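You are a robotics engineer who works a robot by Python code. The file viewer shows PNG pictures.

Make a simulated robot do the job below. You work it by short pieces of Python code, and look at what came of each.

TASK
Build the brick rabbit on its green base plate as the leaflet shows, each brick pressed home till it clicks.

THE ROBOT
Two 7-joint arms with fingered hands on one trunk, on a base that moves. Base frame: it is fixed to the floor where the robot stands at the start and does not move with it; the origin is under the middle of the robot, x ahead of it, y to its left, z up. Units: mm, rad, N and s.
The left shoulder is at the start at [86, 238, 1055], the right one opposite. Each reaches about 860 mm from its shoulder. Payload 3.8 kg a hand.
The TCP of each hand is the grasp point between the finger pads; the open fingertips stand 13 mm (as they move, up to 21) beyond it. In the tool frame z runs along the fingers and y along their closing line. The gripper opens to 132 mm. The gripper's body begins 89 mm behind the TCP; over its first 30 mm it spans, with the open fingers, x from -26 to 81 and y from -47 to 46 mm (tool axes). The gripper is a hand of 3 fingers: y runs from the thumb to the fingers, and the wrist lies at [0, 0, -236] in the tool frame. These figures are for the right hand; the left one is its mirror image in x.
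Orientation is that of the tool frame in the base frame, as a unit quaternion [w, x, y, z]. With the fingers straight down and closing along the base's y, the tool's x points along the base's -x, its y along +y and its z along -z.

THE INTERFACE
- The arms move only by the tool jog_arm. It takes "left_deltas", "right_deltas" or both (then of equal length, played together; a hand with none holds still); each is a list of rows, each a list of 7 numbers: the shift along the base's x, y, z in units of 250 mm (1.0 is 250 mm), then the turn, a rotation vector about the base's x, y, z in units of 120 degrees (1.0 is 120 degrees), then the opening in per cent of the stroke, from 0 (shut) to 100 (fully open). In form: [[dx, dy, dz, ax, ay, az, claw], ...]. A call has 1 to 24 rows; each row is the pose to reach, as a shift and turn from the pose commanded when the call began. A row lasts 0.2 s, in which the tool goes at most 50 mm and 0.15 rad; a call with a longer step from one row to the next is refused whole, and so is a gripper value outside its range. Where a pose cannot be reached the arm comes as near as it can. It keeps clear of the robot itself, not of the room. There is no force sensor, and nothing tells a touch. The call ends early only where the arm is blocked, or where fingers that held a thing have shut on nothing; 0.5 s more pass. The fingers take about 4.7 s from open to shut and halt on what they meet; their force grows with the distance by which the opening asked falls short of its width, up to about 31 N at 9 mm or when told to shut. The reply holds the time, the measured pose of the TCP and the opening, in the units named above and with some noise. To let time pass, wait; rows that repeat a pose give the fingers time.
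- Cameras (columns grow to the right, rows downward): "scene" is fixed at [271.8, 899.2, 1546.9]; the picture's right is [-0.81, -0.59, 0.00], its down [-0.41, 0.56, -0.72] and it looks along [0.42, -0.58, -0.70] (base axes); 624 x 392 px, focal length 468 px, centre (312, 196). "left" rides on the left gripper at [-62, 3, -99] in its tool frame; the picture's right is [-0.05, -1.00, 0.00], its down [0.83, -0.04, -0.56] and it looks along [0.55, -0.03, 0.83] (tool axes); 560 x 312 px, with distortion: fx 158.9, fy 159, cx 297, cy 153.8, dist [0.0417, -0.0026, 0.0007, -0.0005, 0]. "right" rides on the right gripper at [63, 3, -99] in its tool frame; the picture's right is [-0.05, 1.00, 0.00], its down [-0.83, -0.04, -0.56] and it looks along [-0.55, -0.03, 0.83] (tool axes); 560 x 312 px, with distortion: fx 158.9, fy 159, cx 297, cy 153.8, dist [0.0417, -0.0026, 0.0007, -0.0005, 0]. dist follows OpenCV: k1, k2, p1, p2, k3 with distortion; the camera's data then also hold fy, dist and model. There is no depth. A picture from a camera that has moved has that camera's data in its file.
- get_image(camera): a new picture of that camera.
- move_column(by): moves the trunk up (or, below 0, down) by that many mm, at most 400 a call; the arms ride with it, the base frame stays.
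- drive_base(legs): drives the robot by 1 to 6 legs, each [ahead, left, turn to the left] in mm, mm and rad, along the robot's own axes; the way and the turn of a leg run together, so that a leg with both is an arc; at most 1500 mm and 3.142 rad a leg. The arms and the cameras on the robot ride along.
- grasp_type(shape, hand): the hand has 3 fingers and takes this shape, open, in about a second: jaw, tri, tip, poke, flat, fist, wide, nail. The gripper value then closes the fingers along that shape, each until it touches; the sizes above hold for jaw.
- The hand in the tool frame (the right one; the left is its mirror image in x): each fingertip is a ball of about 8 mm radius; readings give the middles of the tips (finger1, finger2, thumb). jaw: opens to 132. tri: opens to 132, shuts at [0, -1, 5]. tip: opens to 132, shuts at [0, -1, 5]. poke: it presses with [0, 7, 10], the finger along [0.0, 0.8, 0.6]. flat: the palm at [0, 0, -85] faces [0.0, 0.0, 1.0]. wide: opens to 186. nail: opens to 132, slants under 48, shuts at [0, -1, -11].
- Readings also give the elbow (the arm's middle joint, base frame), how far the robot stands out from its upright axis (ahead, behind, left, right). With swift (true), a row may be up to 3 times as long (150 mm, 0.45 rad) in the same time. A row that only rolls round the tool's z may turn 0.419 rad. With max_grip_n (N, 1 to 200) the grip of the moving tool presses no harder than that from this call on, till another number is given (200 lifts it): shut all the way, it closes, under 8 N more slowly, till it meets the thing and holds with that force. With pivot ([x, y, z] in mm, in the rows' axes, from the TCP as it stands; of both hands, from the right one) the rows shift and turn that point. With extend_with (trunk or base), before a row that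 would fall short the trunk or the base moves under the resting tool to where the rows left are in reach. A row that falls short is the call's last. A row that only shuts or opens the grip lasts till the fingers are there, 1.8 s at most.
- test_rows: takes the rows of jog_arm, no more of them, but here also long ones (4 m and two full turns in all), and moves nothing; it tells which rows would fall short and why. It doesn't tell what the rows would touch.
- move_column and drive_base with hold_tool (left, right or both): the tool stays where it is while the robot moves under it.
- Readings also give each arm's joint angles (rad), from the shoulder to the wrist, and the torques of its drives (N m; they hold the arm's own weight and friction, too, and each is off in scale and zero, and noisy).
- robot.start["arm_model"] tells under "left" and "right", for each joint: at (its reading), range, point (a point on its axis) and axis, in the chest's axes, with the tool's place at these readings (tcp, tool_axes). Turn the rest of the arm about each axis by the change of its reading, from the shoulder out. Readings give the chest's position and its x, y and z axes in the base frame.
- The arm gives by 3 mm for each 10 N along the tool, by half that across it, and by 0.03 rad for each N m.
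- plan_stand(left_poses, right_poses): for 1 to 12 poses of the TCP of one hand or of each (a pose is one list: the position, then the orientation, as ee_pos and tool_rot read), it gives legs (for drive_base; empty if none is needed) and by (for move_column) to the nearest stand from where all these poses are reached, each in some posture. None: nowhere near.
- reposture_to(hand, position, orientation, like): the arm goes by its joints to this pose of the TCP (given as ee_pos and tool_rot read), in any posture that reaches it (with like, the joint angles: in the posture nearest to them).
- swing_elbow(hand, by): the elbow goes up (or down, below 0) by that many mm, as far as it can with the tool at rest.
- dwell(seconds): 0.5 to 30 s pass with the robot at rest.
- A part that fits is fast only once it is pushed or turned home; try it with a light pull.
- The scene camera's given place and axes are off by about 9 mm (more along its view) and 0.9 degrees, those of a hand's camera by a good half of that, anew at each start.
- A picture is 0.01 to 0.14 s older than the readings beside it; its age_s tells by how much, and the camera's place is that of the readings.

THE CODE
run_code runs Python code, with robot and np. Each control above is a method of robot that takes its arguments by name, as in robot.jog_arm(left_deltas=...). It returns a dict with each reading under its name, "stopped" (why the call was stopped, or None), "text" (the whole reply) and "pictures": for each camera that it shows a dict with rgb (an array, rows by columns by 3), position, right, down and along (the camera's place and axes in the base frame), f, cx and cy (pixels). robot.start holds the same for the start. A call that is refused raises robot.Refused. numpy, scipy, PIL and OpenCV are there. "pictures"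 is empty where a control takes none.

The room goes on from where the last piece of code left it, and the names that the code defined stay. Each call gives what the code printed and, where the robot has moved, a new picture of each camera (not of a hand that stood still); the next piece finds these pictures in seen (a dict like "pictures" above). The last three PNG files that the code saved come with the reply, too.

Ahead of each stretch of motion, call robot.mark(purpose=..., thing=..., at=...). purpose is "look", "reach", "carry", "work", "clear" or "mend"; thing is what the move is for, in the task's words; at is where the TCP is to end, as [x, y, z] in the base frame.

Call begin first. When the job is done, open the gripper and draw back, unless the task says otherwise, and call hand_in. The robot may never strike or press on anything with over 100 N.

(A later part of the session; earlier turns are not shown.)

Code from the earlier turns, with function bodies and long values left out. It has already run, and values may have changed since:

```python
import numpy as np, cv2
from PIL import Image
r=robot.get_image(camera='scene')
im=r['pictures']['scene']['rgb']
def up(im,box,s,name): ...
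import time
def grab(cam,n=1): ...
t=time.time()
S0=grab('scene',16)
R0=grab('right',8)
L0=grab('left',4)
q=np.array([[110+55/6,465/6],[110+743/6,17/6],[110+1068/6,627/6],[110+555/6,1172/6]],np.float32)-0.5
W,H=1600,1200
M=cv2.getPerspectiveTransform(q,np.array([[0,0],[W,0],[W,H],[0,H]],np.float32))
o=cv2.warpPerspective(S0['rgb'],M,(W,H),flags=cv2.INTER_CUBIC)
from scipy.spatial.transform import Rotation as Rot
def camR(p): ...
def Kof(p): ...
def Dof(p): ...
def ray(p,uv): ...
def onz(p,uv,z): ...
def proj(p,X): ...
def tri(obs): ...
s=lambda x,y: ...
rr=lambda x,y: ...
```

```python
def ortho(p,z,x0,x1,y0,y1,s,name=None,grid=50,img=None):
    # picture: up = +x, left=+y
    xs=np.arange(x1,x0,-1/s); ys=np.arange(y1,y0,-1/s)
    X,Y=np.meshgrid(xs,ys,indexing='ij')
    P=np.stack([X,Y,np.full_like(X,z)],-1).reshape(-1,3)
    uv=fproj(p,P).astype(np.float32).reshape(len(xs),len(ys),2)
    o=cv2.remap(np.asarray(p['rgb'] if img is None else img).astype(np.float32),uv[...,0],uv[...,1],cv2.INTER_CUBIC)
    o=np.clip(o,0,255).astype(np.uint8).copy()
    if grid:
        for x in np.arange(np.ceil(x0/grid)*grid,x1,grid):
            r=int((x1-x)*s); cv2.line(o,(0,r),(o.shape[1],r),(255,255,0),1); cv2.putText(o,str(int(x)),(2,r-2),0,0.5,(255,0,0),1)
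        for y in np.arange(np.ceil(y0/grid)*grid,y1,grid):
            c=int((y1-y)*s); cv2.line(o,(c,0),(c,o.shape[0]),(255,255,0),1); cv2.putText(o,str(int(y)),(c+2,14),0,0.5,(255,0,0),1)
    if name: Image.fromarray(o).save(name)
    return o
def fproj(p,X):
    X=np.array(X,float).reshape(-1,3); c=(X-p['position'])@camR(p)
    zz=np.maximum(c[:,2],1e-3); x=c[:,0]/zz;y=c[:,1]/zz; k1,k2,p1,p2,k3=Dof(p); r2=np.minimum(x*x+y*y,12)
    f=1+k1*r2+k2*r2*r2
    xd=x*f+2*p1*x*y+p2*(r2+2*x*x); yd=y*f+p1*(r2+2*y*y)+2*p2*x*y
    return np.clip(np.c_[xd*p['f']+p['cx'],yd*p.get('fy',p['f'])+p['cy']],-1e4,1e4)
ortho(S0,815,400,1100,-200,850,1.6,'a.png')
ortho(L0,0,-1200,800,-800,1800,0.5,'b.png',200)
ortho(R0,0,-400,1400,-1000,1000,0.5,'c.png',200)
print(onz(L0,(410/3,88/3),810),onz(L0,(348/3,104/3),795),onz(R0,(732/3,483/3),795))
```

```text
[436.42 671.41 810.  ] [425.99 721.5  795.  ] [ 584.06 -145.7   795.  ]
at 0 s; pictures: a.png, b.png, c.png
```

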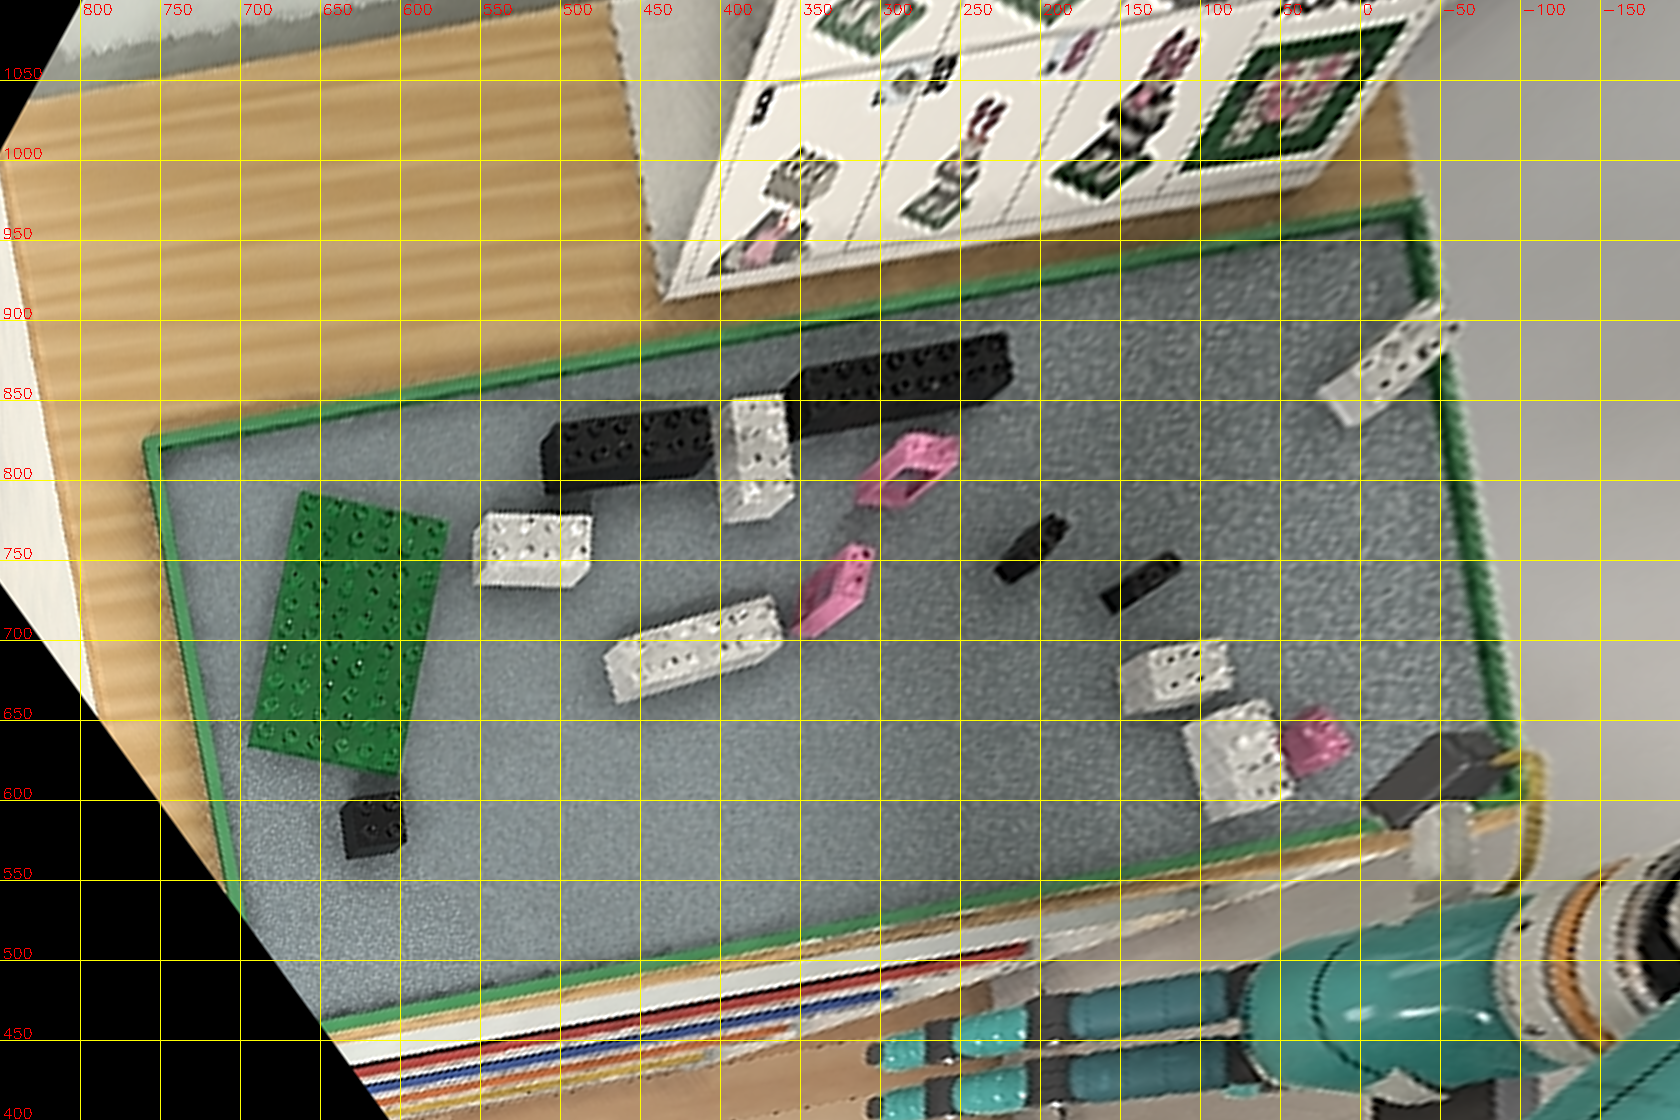

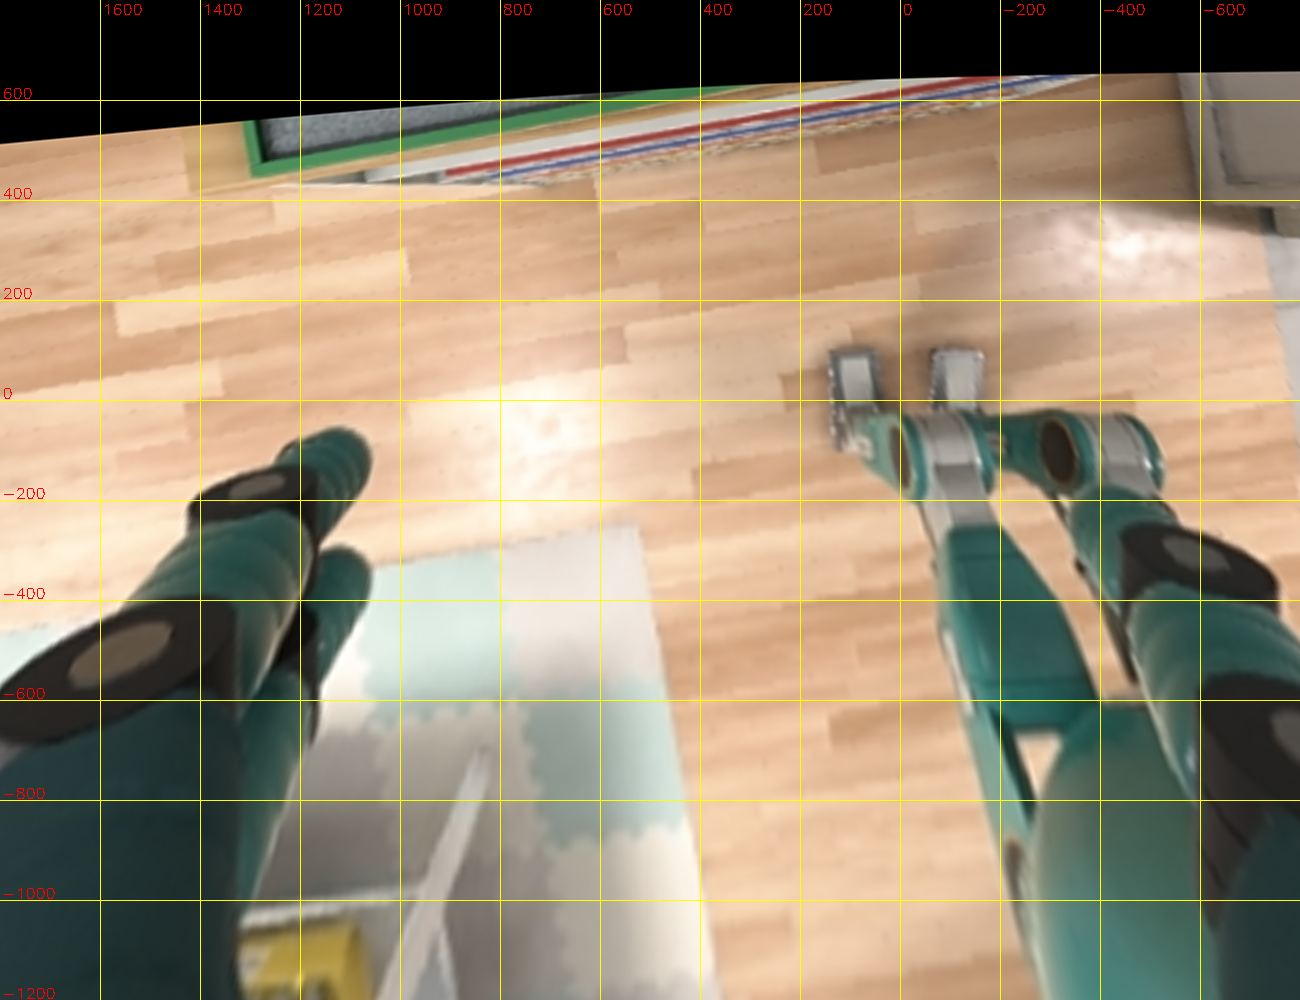

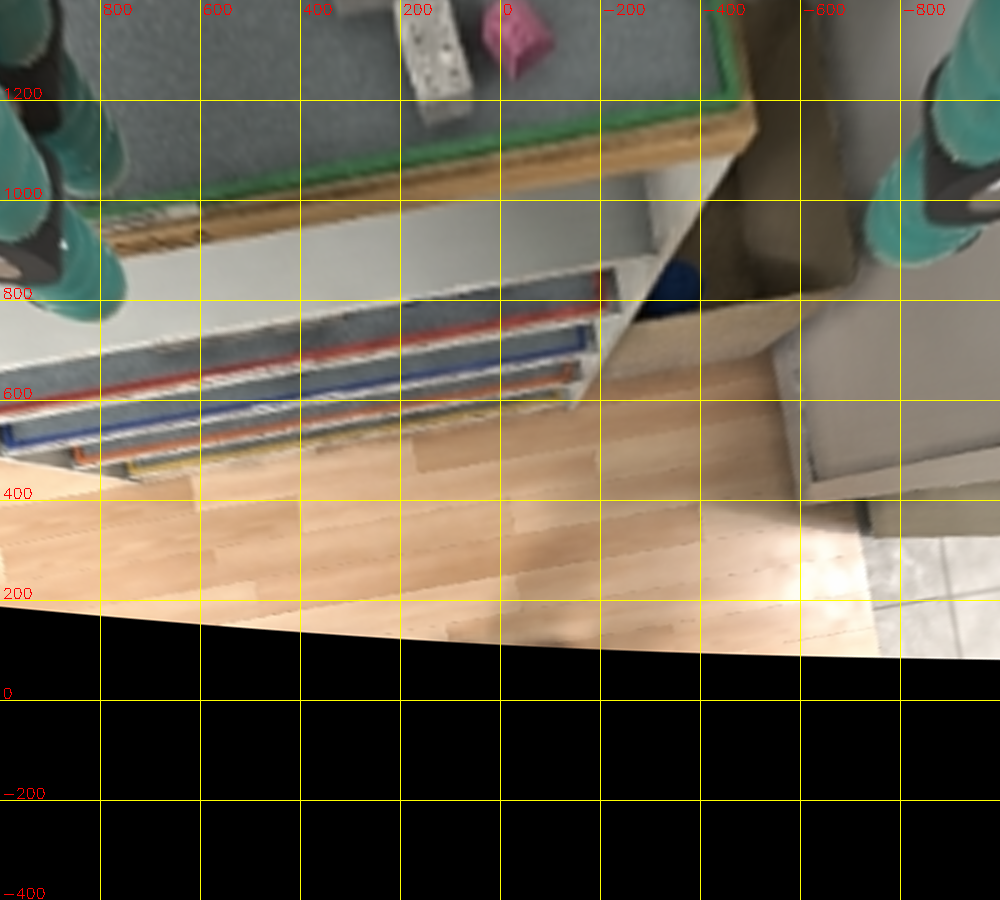

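```python
print('knee L',tri([(S0,(1640/3,1160/3)),(L0,(1035/3,397/3))]))
print('knee R',tri([(S0,(1686/3,980/3)),(L0,(1152/3,400/3))]))
def Rdown(psi):
    a=np.radians(psi); x=np.array([np.cos(a),np.sin(a),0]); z=np.array([0,0,-1.]); return np.stack([x,np.cross(z,x),z],1)
def q_of(R):
    q=Rot.from_matrix(R).as_quat(); return [float(q[3]),float(q[0]),float(q[1]),float(q[2])]
def R_of(q): return Rot.from_quat([q[1],q[2],q[3],q[0]]).as_matrix()
poses=[[705,633,820]+q_of(Rdown(169)),[705,633,1000]+q_of(Rdown(169)),[740,626,820]+q_of(Rdown(259)),[880,-30,815]+q_of(Rdown(137)),[628,68,815]+q_of(Rdown(194)),[860,290,815]+q_of(Rdown(281))]
r=robot.plan_stand(right_poses=poses); print(r)
AM=robot.start['arm_model']
def fk(hand,q):
    m=AM[hand]; T=np.eye(4); pts=[]
    for i in range(7):
        a=np.array(m['axis'][i]);a/=np.linalg.norm(a);p=np.array(m['point'][i]); pts.append(T[:3,:3]@p+T[:3,3])
        R=Rot.from_rotvec(a*(q[i]-m['at'][i])).as_matrix(); Ti=np.eye(4);Ti[:3,:3]=R;Ti[:3,3]=p-R@p; T=T@Ti
    return T[:3,:3]@np.array(m['tcp'])+T[:3,3], T[:3,:3]@np.array(m['tool_axes']).T, np.array(pts)
C0=np.array(robot.start['chest axes']).T; c0=np.array(robot.start['chest position'])
p,R,pts=fk('right',AM['right']['at']); print(C0@p+c0,C0@R,pts@C0.T+c0)
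from scipy.optimize import least_squares
def ik(hand,P,Rt,base,q0):
    B=Rot.from_euler('z',base[2]).as_matrix(); C=B@C0; c=B@c0+[base[0],base[1],0]
    rg=np.array(AM[hand]['range'])
    def f(q):
        p,R,_=fk(hand,q); return np.r_[C@p+c-P,300*Rot.from_matrix(C@R@Rt.T).as_rotvec(),1.0*(q-q0)]
    s=least_squares(f,np.clip(q0,rg[:,0]+.01,rg[:,1]-.01),bounds=(rg[:,0],rg[:,1]))
    return s.x,np.linalg.norm(s.fun[:6]),C@fk(hand,s.x)[2][3]+c
for base in [(230,410,.61),(215,400,.52)]:
  print(base)
  for P in poses:
    print(P[:3],*ik('right',np.array(P[:3]),R_of(P[3:]),base,np.array(AM['right']['at'])))
```

```text
knee L (array([ 88.48, 144.87, 405.66]), [12.1, 12.1])
knee R (array([107.91, -30.09, 436.21]), [16.3, 16.3])
{'stopped': None, 'text': 'legs: [[150.0, 300.0, 0.0], [0.0, 0.0, 1.047]]\nby: 0.0', 'legs': [[150.0, 300.0, 0.0], [0.0, 0.0, 1.047]], 'by': 0.0, 'pictures': {}}
[ 370.3    24.8  1080.54] [[-1.  0. -0.]
 [ 0.  1.  0.]
 [ 0.  0. -1.]] [[  61.24 -174.5  1050.08]
 [  89.88 -233.4  1071.87]
 [ 181.89 -243.2  1100.06]
 [ 395.05 -240.   1179.78]
 [ 405.93 -154.9  1230.76]
 [ 370.38   24.7  1316.84]
 [ 370.3    24.7  1261.91]]
(230, 410, 0.61)
[705, 633, 820] [ 1.8   0.87 -1.13  1.71  1.49 -1.65  0.46] 0.004098451378973998 [ 753.92  338.65 1035.38]
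[705, 633, 1000] [ 2.1   0.89 -1.    1.57  1.74 -1.92  0.44] 0.0014262402045149387 [ 744.34  356.49 1129.21]
[740, 626, 820] [ 1.81  0.91 -1.16  1.63  1.52 -1.62 -1.22] 0.007818329386081204 [ 756.84  327.57 1044.45]
[880, -30, 815] [ 1.87  2.16 -1.97  1.28  2.05 -1.19 -0.83] 0.01199894614855994 [ 598.6    -0.02 1148.26]
[628, 68, 815] [ 0.82  2.57 -1.57  2.35  2.14 -0.4  -1.58] 43.94296585670328 [ 535.57   63.15 1286.74]
[860, 290, 815] [ 1.64  1.84 -1.36  1.84  1.76 -1.28 -2.33] 0.01799717672056874 [ 680.86   64.49 1131.9 ]
(215, 400, 0.52)
[705, 633, 820] [ 1.87  0.72 -1.17  1.52  1.49 -1.64  0.34] 0.0028177984383269297 [ 719.29  334.69 1039.39]
[705, 633, 1000] [ 2.16  0.73 -1.05  1.37  1.69 -1.9   0.3 ] 0.001756576166589704 [ 707.14  351.43 1135.36]
[740, 626, 820] [ 1.89  0.75 -1.21  1.43  1.51 -1.61 -1.34] 0.009128767974589077 [ 721.91  327.55 1047.3 ]
[880, -30, 815] [ 1.65  1.99 -1.7   1.23  2.07 -1.21 -0.79] 0.011337374645365569 [ 595.82  -12.9  1143.16]
[628, 68, 815] [ 1.32  2.57 -1.57  2.39  1.82 -0.82 -1.23] 12.807167987112038 [ 441.81  -23.28 1245.8 ]
[860, 290, 815] [ 1.56  1.62 -1.15  1.7   1.68 -1.41 -2.33] 0.01591027142402568 [ 676.35   58.13 1095.52]
at 0 s; pictures: scene
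```

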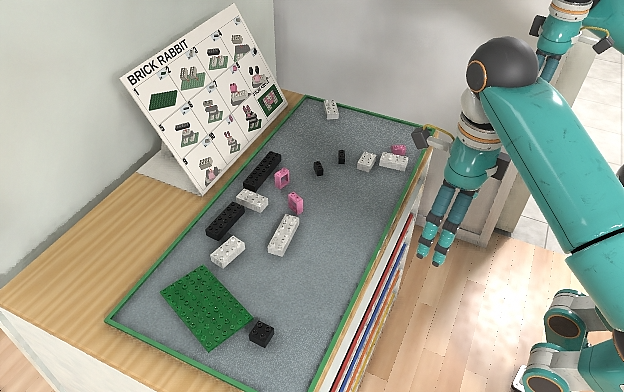

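```python
th=0.47; d=np.array([205,390.]); k=np.sin(th/2)/(th/2); c,s_=np.cos(th/2),np.sin(th/2)
a,l=(c*d[0]+s_*d[1])/k,(-s_*d[0]+c*d[1])/k
robot.mark(purpose='reach',thing='white 2x4 brick (foot)',at=[524,581,1081])
r=robot.drive_base(legs=[[a,l,th]]); print(r['text']); last=r
```

```text
clock: 3.8
left_ee_pos: [343.3, 920.1, 1057.9]
left_tool_rot: [0.0, -0.236, 0.972, 0.0]
left_gripper_width: 131.8
left_shape: jaw
left_fingertips: [[-12.3, 74.6, 4.6], [11.5, 74.1, 5.2], [0.3, -74.9, 4.3]]
left_joint angles: [1.332, 1.977, -0.297, 1.915, -1.037, 1.932, -0.969]
left_joint torques: [4.99, 6.78, 5.29, -2.41, -0.05, 0.04, 0.13]
left_elbow: [68.2, 927.8, 1175.6]
right_ee_pos: [516.9, 586.0, 1079.9]
right_tool_rot: [-0.001, -0.236, 0.972, 0.0]
right_gripper_width: 131.8
right_shape: jaw
right_fingertips: [[11.7, 75.1, 5.5], [-11.9, 73.7, 4.8], [-0.2, -75.4, 3.7]]
right_joint angles: [2.314, 0.611, -0.869, 1.703, 1.97, -2.011, 0.197]
right_joint torques: [12.82, 3.81, 5.44, -0.53, 0.14, 0.13, 0.1]
right_elbow: [659.4, 358.8, 1179.9]
trunk travel left (down, up): [-361.0, 120.0]
robot x, y, heading: [200.0, 394.9, 0.475]
stands out: [462.0, 280.0, 610.0, 310.0]
chest position: [238.1, 413.4, 1059.5]
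chest axes: [[0.7839, 0.4044, -0.471], [-0.4586, 0.8887, -0.0002], [0.4185, 0.2162, 0.8821]]
at 4 s; pictures: scene, right, left
```

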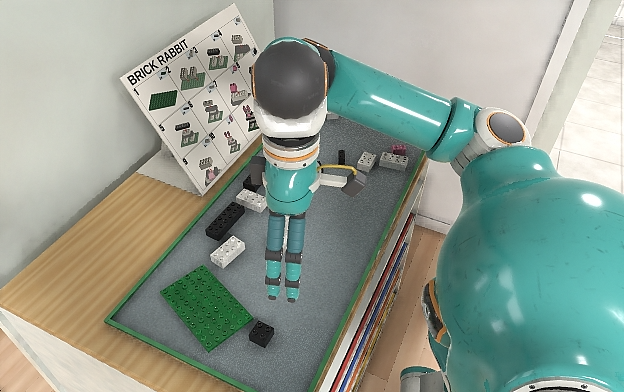

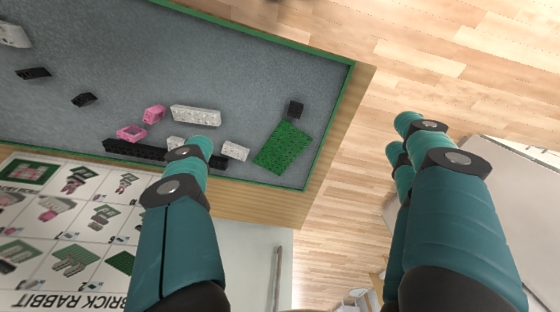

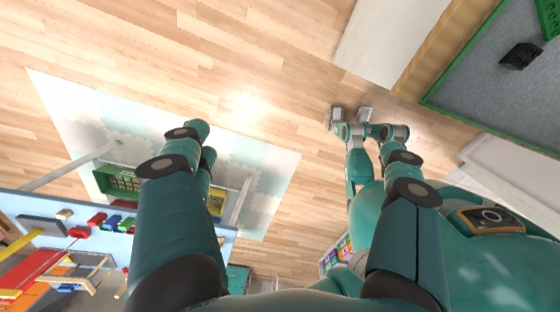

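```python
R1=grab('right',8); S1=grab('scene',4); L1=grab('left',4)
for i in range(4):
    p=robot.get_image(camera='right')['pictures']['right']; print(p['position'],p['along']*100,p['right']*100)
up(R1['rgb'],(0,20,380,312),5,'a.png')
# leaflet pose from the scene picture
q=np.array([[110+55/6,465/6],[110+743/6,17/6],[110+1068/6,627/6],[110+555/6,1172/6]])
def leafpts(v):
    x,y,yaw,tilt,w,h=v; e=np.array([np.sin(yaw),-np.cos(yaw),0]); u=np.array([np.cos(yaw)*np.sin(tilt),np.sin(yaw)*np.sin(tilt),np.cos(tilt)]); o=np.array([x,y,803.])
    return np.array([o+h*u,o+h*u+w*e,o+w*e,o])
sol=least_squares(lambda v:(fproj(S0,leafpts(v))-q).ravel(),[920,430,.18,.4,420,300]); print(sol.x,sol.fun); LF=leafpts(sol.x); print(LF)
def leafview(p,name=None,box=(0,0,1,1),W=1600,LFp=None):
    L=LF if LFp is None else LFp
    a0,b0,a1,b1=box; H=int(W*(b1-b0)*np.linalg.norm(L[3]-L[0])/((a1-a0)*np.linalg.norm(L[1]-L[0])))
    A,B=np.meshgrid(np.linspace(a0,a1,W),np.linspace(b0,b1,H))
    P=L[0]+A[...,None]*(L[1]-L[0])+B[...,None]*(L[3]-L[0])
    uv=fproj(p,P).astype(np.float32).reshape(H,W,2)
    o=np.clip(cv2.remap(np.asarray(p['rgb']).astype(np.float32),uv[...,0],uv[...,1],cv2.INTER_CUBIC),0,255).astype(np.uint8)
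    if name: Image.fromarray(o).save(name)
    return o
leafview(R1,'b.png',(-.05,-.05,1.05,1.05));
```

```text
[ 458.9  560.8 1180.1] [ 50.45  22.73 -83.3 ] [-41.02  91.2    0.04]
[ 458.9  560.8 1180.1] [ 50.45  22.73 -83.3 ] [-41.02  91.2    0.04]
[ 458.9  560.8 1180.1] [ 50.45  22.73 -83.3 ] [-41.02  91.2    0.04]
[ 458.9  560.8 1180.1] [ 50.45  22.73 -83.3 ] [-41.02  91.2    0.04]
[923.72 426.12   0.17   0.51 412.99 301.44] [ 0.22  0.11 -0.26 -0.18  0.27  0.08 -0.24 -0.04]
[[1069.65  451.09 1065.58]
 [1139.29   44.01 1065.58]
 [ 993.36   19.05  803.  ]
 [ 923.72  426.12  803.  ]]
at 4 s; pictures: a.png, b.png
```

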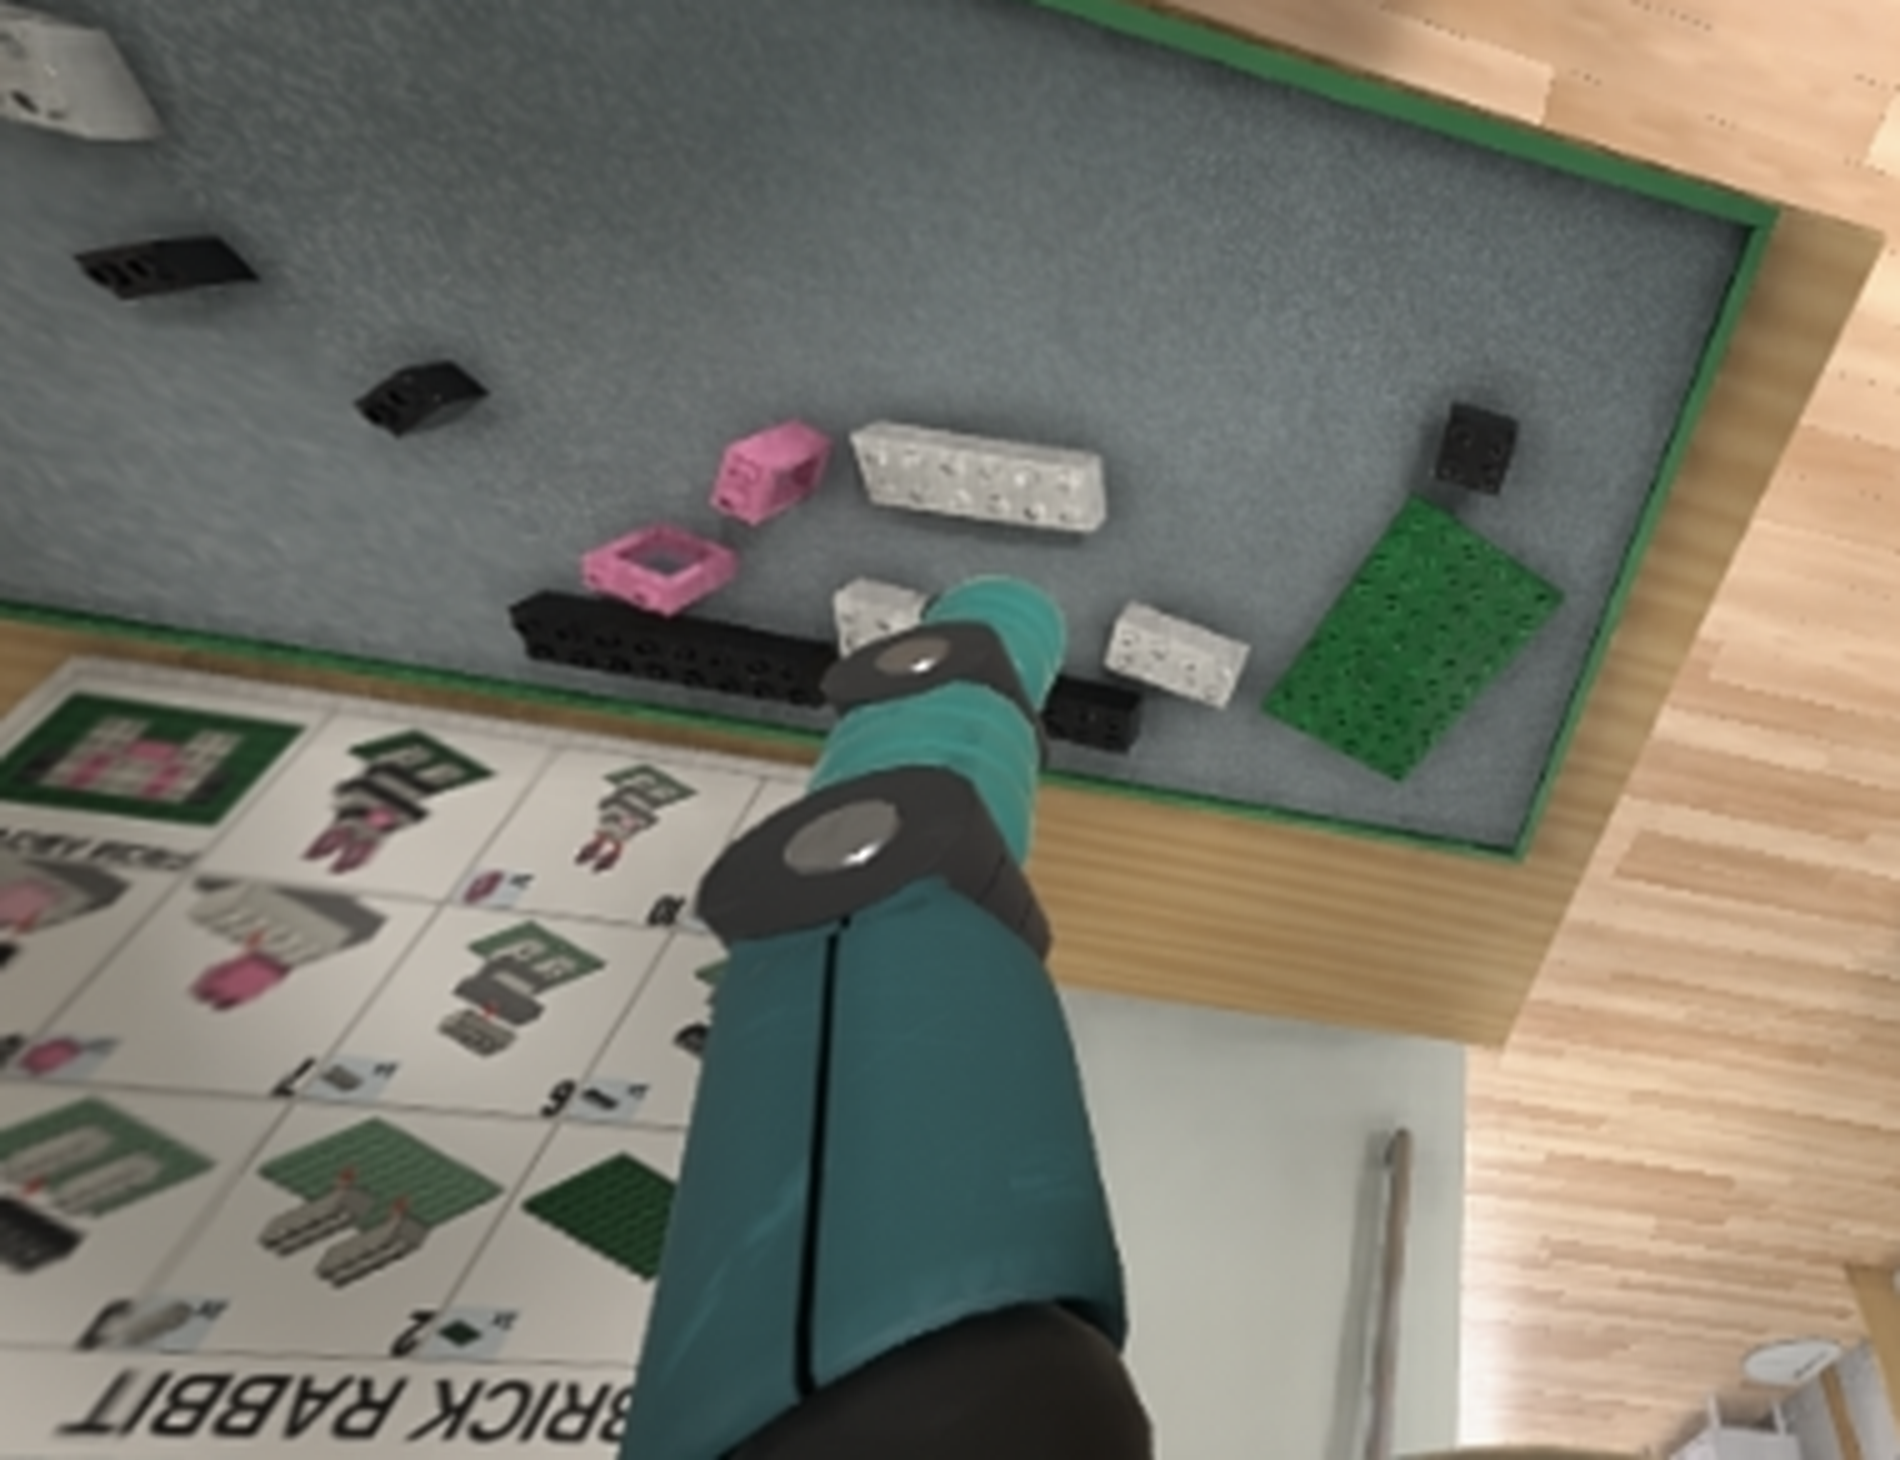

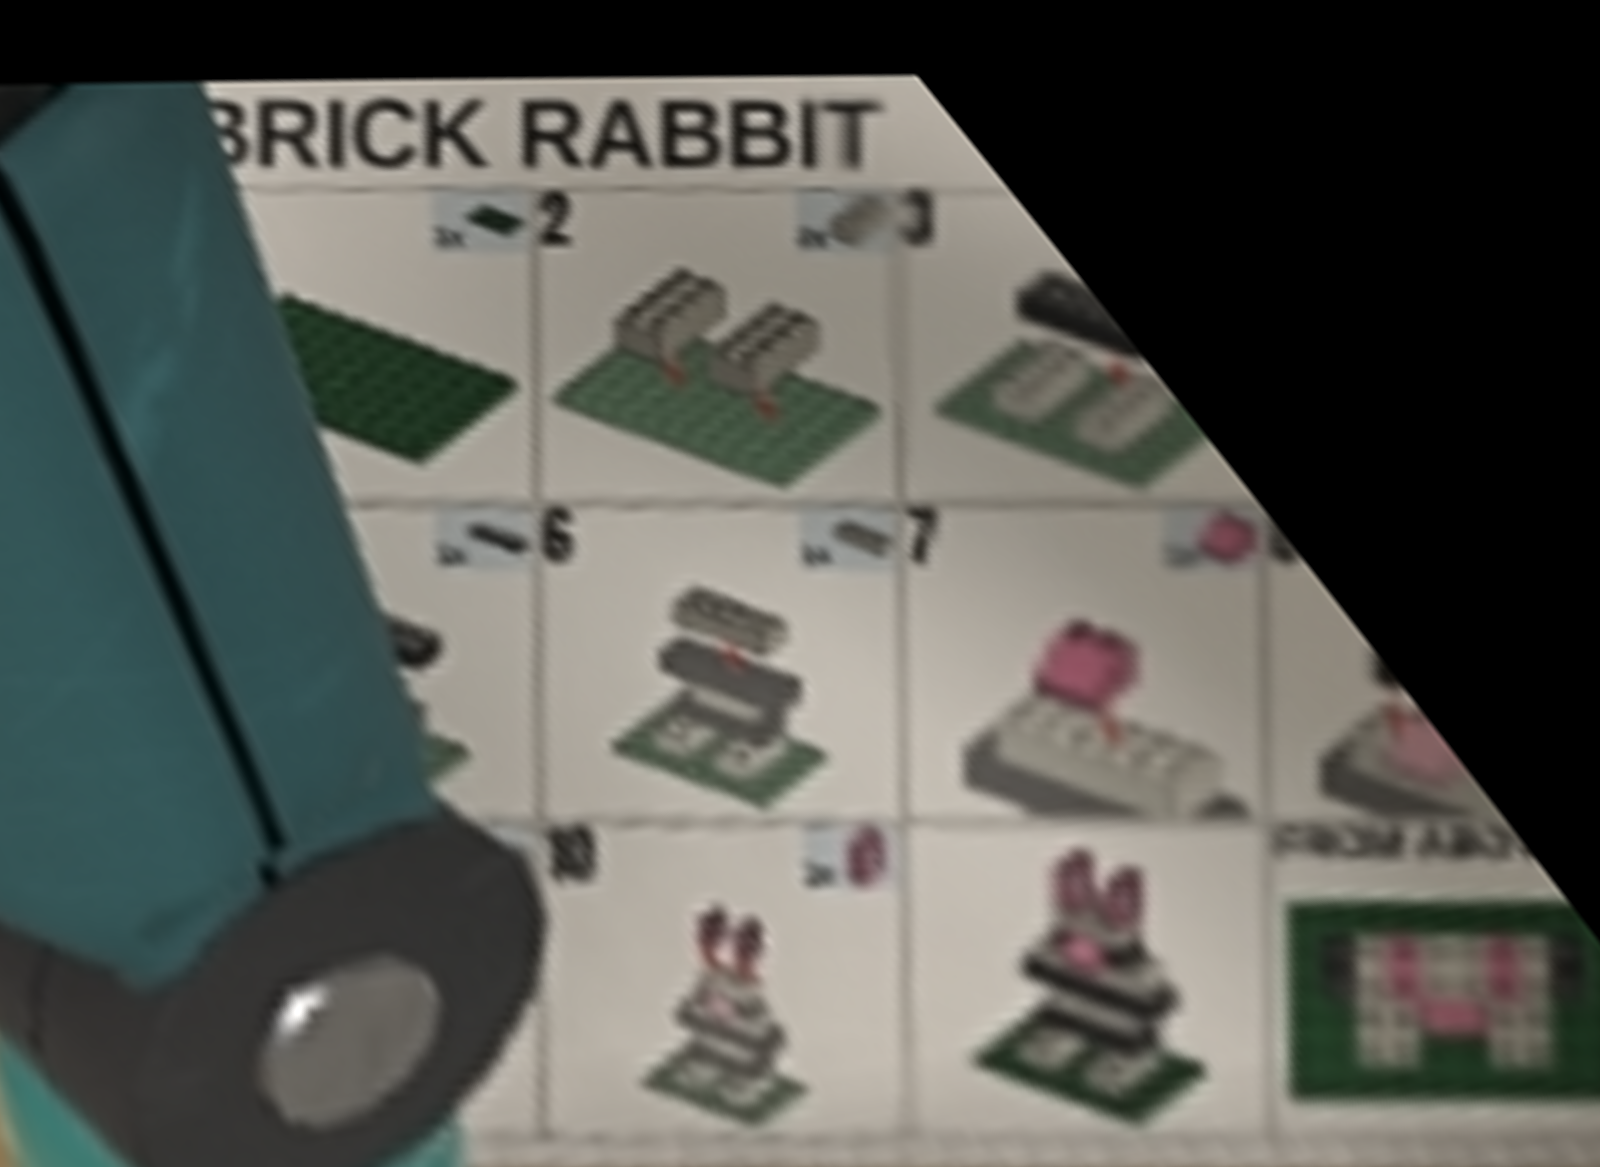

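```python
from scipy.interpolate import PchipInterpolator
cmd={h:dict(p=np.array(last[h+'_ee_pos'],float),R=R_of(last[h+'_tool_rot']),w=132.) for h in('left','right')}
cmd['right']['p'][2]=1080.5
def psi_of(R): return np.degrees(np.arctan2(R[1,0],R[0,0]))%360
def mkrows(h,wps,v=42,wv=0.135,nmin=1,ease=True,wearly=True):
    # wps: list of (p,R,w); smooth path through them
    c=cmd[h]; P=[c['p']];RV=[np.zeros(3)];W=[c['w']]
    for p,R,w in wps:
        P.append(np.array(p,float) if p is not None else P[-1]); RV.append(Rot.from_matrix(R@c['R'].T).as_rotvec() if R is not None else RV[-1]); W.append(w if w is not None else W[-1])
    P=np.array(P);RV=np.array(RV);W=np.array(W,float)
    vs=v if np.ndim(v) else [v]*len(wps)
    T=np.r_[0,np.cumsum([max(np.linalg.norm(P[i+1]-P[i])/vs[i],np.linalg.norm(RV[i+1]-RV[i])/wv,1e-3) for i in range(len(wps))])]
    f=PchipInterpolator(T,np.c_[P,RV]); n=max(nmin,int(np.ceil(T[-1]))+(1 if ease and T[-1]>1.5 else 0))
    while True:
        wt=np.ones(n)
        if ease and n>=3: wt[0]=wt[-1]=0.5
        t=np.cumsum(wt)/wt.sum()*T[-1]; X=f(np.r_[0,t]); D=np.diff(X,axis=0)
        if np.linalg.norm(D[:,:3],axis=1).max()<=49 and np.linalg.norm(D[:,3:],axis=1).max()<=0.148: break
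        n+=1
    rows=[]
    for ti,x in zip(t,X[1:]):
        i=min(np.searchsorted(T,ti-1e-9),len(W)-1)
        rows.append([*((x[:3]-c['p'])/250),*(x[3:]/np.radians(120)),float(np.clip(W[i]/1.32,0,100))])
    end=dict(p=P[-1],R=Rot.from_rotvec(RV[-1]).as_matrix()@c['R'],w=W[-1])
    return [[float(a) for a in r] for r in rows],end
LOG=[]
def show(r,h='right'):
    R=R_of(r[h+'_tool_rot']); e=Rot.from_matrix(R@cmd[h]['R'].T).as_rotvec()
    print(f"t{r['clock']} stop={r['stopped']} pos",np.array(r[h+'_ee_pos']),'-cmd',np.array(r[h+'_ee_pos'])-cmd[h]['p'],'psi %.1f'%psi_of(R),'rerr',np.degrees(e),'w',r[h+'_gripper_width'])
    print('   tips',r[h+'_fingertips'],'q',r[h+'_joint angles'],'tq',r[h+'_joint torques'],'chest',r['chest position'])
def move(wps,h='right',test=False,quiet=False,kw={},**k):
    global last
    rows,end=mkrows(h,wps,**k)
    if test:
        r=robot.test_rows(**{h+'_deltas':rows}); print(len(rows),r['text']); return r
    r=robot.jog_arm(**{h+'_deltas':rows},**kw); cmd[h]=end; last=r; LOG.append((h,dict(end),{a:b for a,b in r.items() if a!='pictures'}))
    if not quiet: show(r,h)
    if r['stopped']: print(r['text']); raise RuntimeError('stopped')
    return r
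VIEWS={}
def snap(name,h='right',n=4):
    p=grab(h,n); p.pop('all'); p.pop('r'); p['tcp']=np.array(last[h+'_ee_pos']); p['Rt']=R_of(last[h+'_tool_rot']); p['cmd']=dict(cmd[h]); p['tips']=np.array(last[h+'_fingertips']); p['hand']=h; VIEWS[name]=p; return p
R1=snap('R1')
move([([680,560,960],Rdown(240),60),([757,520,880],Rdown(270),50)],test=True)
robot.mark(purpose='reach',thing='white 2x4 brick (foot)',at=[757,520,880])
r=move([([690,565,950],Rdown(243),50)]); print(r['pictures'].keys())
p=snap('R2'); up(p['rgb'],(0,0,560,312),3,'a.png')
```

```text
10 every row is in reach
right fingertips at the last pose, as now bent (base frame): [[684.0, 508.0, 876.0], [684.0, 532.0, 876.0], [833.0, 520.0, 877.0]]
t5.7 stop=None pos [688.9 565.7 948.5] -cmd [-1.1  0.7 -1.5] psi 242.8 rerr [ 0.14  0.22 -0.23] w 47.6
   tips [[11.2, 29.2, 4.5], [-11.9, 29.4, 4.8], [-0.7, -35.1, 4.6]] q [2.138, 0.906, -1.216, 1.637, 1.778, -1.717, -0.956] tq [14.79, 3.12, 6.34, 0.49, 0.19, 0.17, 0.12] chest [239.4, 413.6, 1059.6]
dict_keys([])
at 6 s; pictures: scene, right, a.png
```

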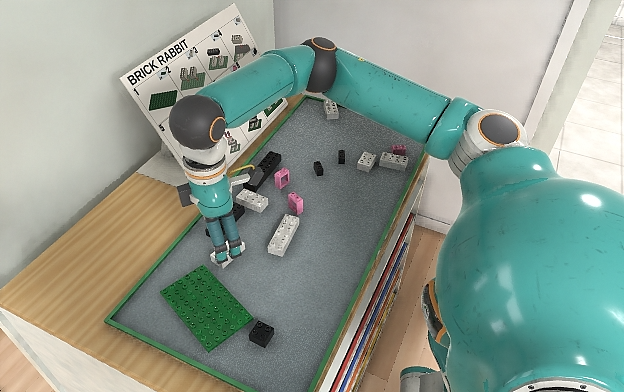

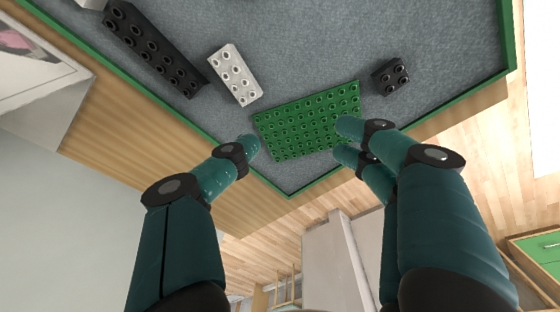

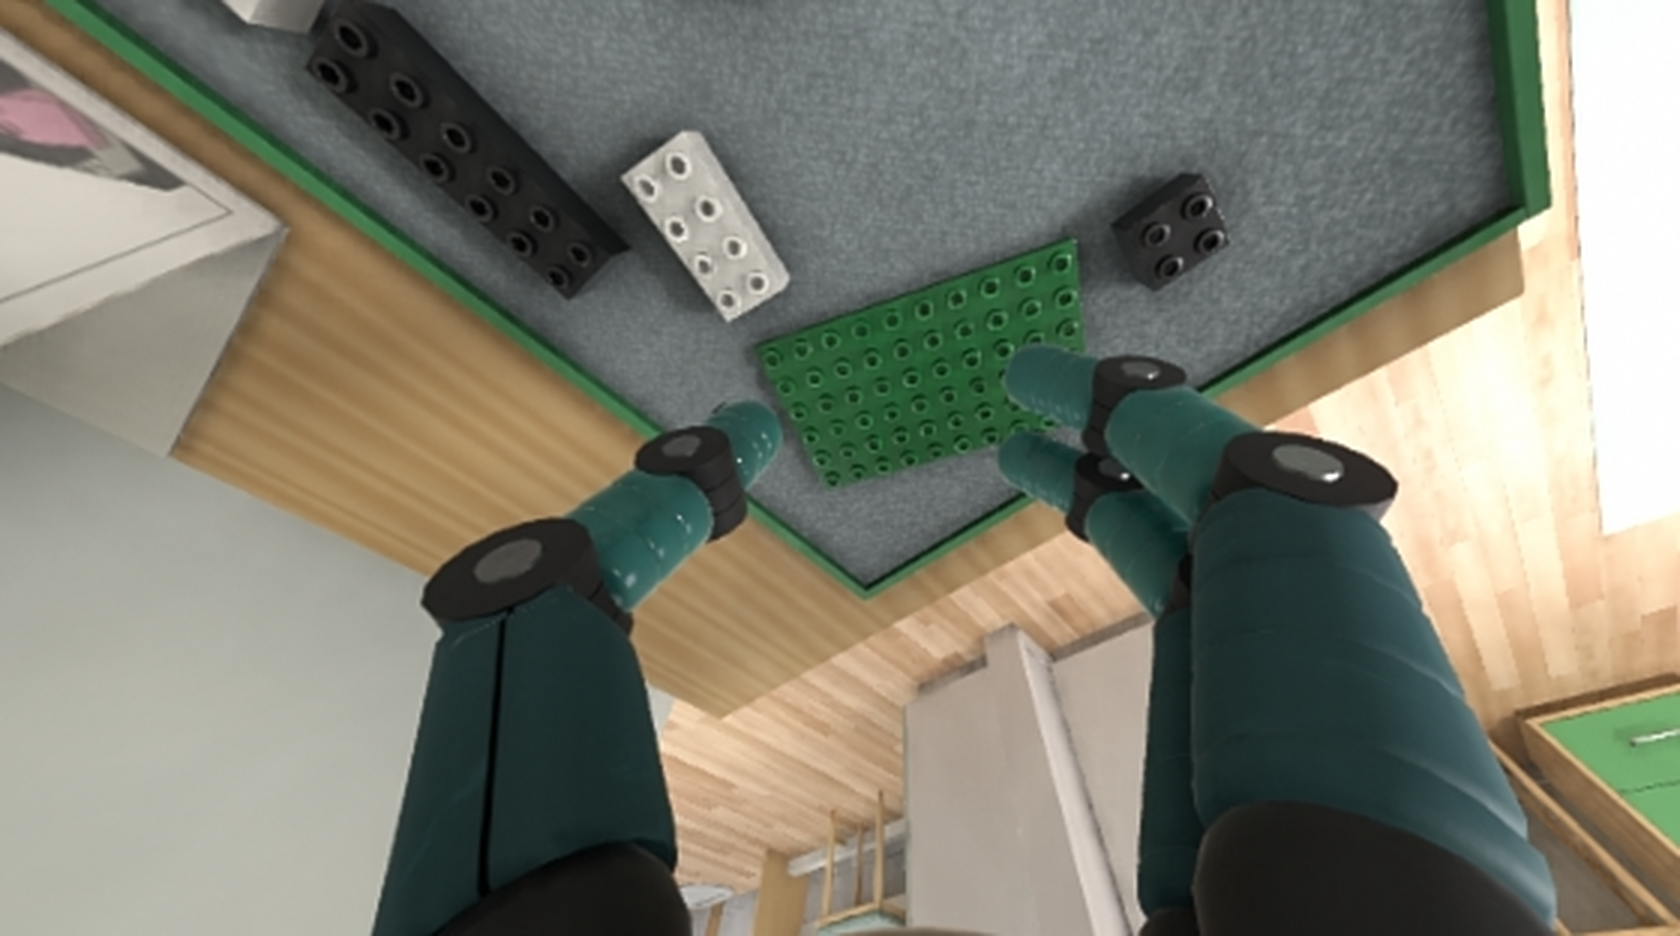

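```python
R2=VIEWS['R2']
for p in (R1,R2): print(p['Rt'].T@(p['position']-p['tcp']), (p['Rt'].T@camR(p)).T.ravel()*100)
ortho(R2,812,600,860,460,720,5,'a.png',0)
up(R2['rgb'],(190,30,380,175),9,'b.png')
up(R1['rgb'],(200,90,330,185),12,'c.png')
```

```text
[  63.29    4.25 -100.08] [ -5.37  99.86  -0.   -83.06  -4.46 -55.49 -55.42  -2.97  83.19]
[ 61.97   2.05 -99.22] [ -5.07  99.87   0.34 -82.9   -4.01 -55.78 -55.69  -3.11  83.01]
at 6 s; pictures: a.png, b.png, c.png
```

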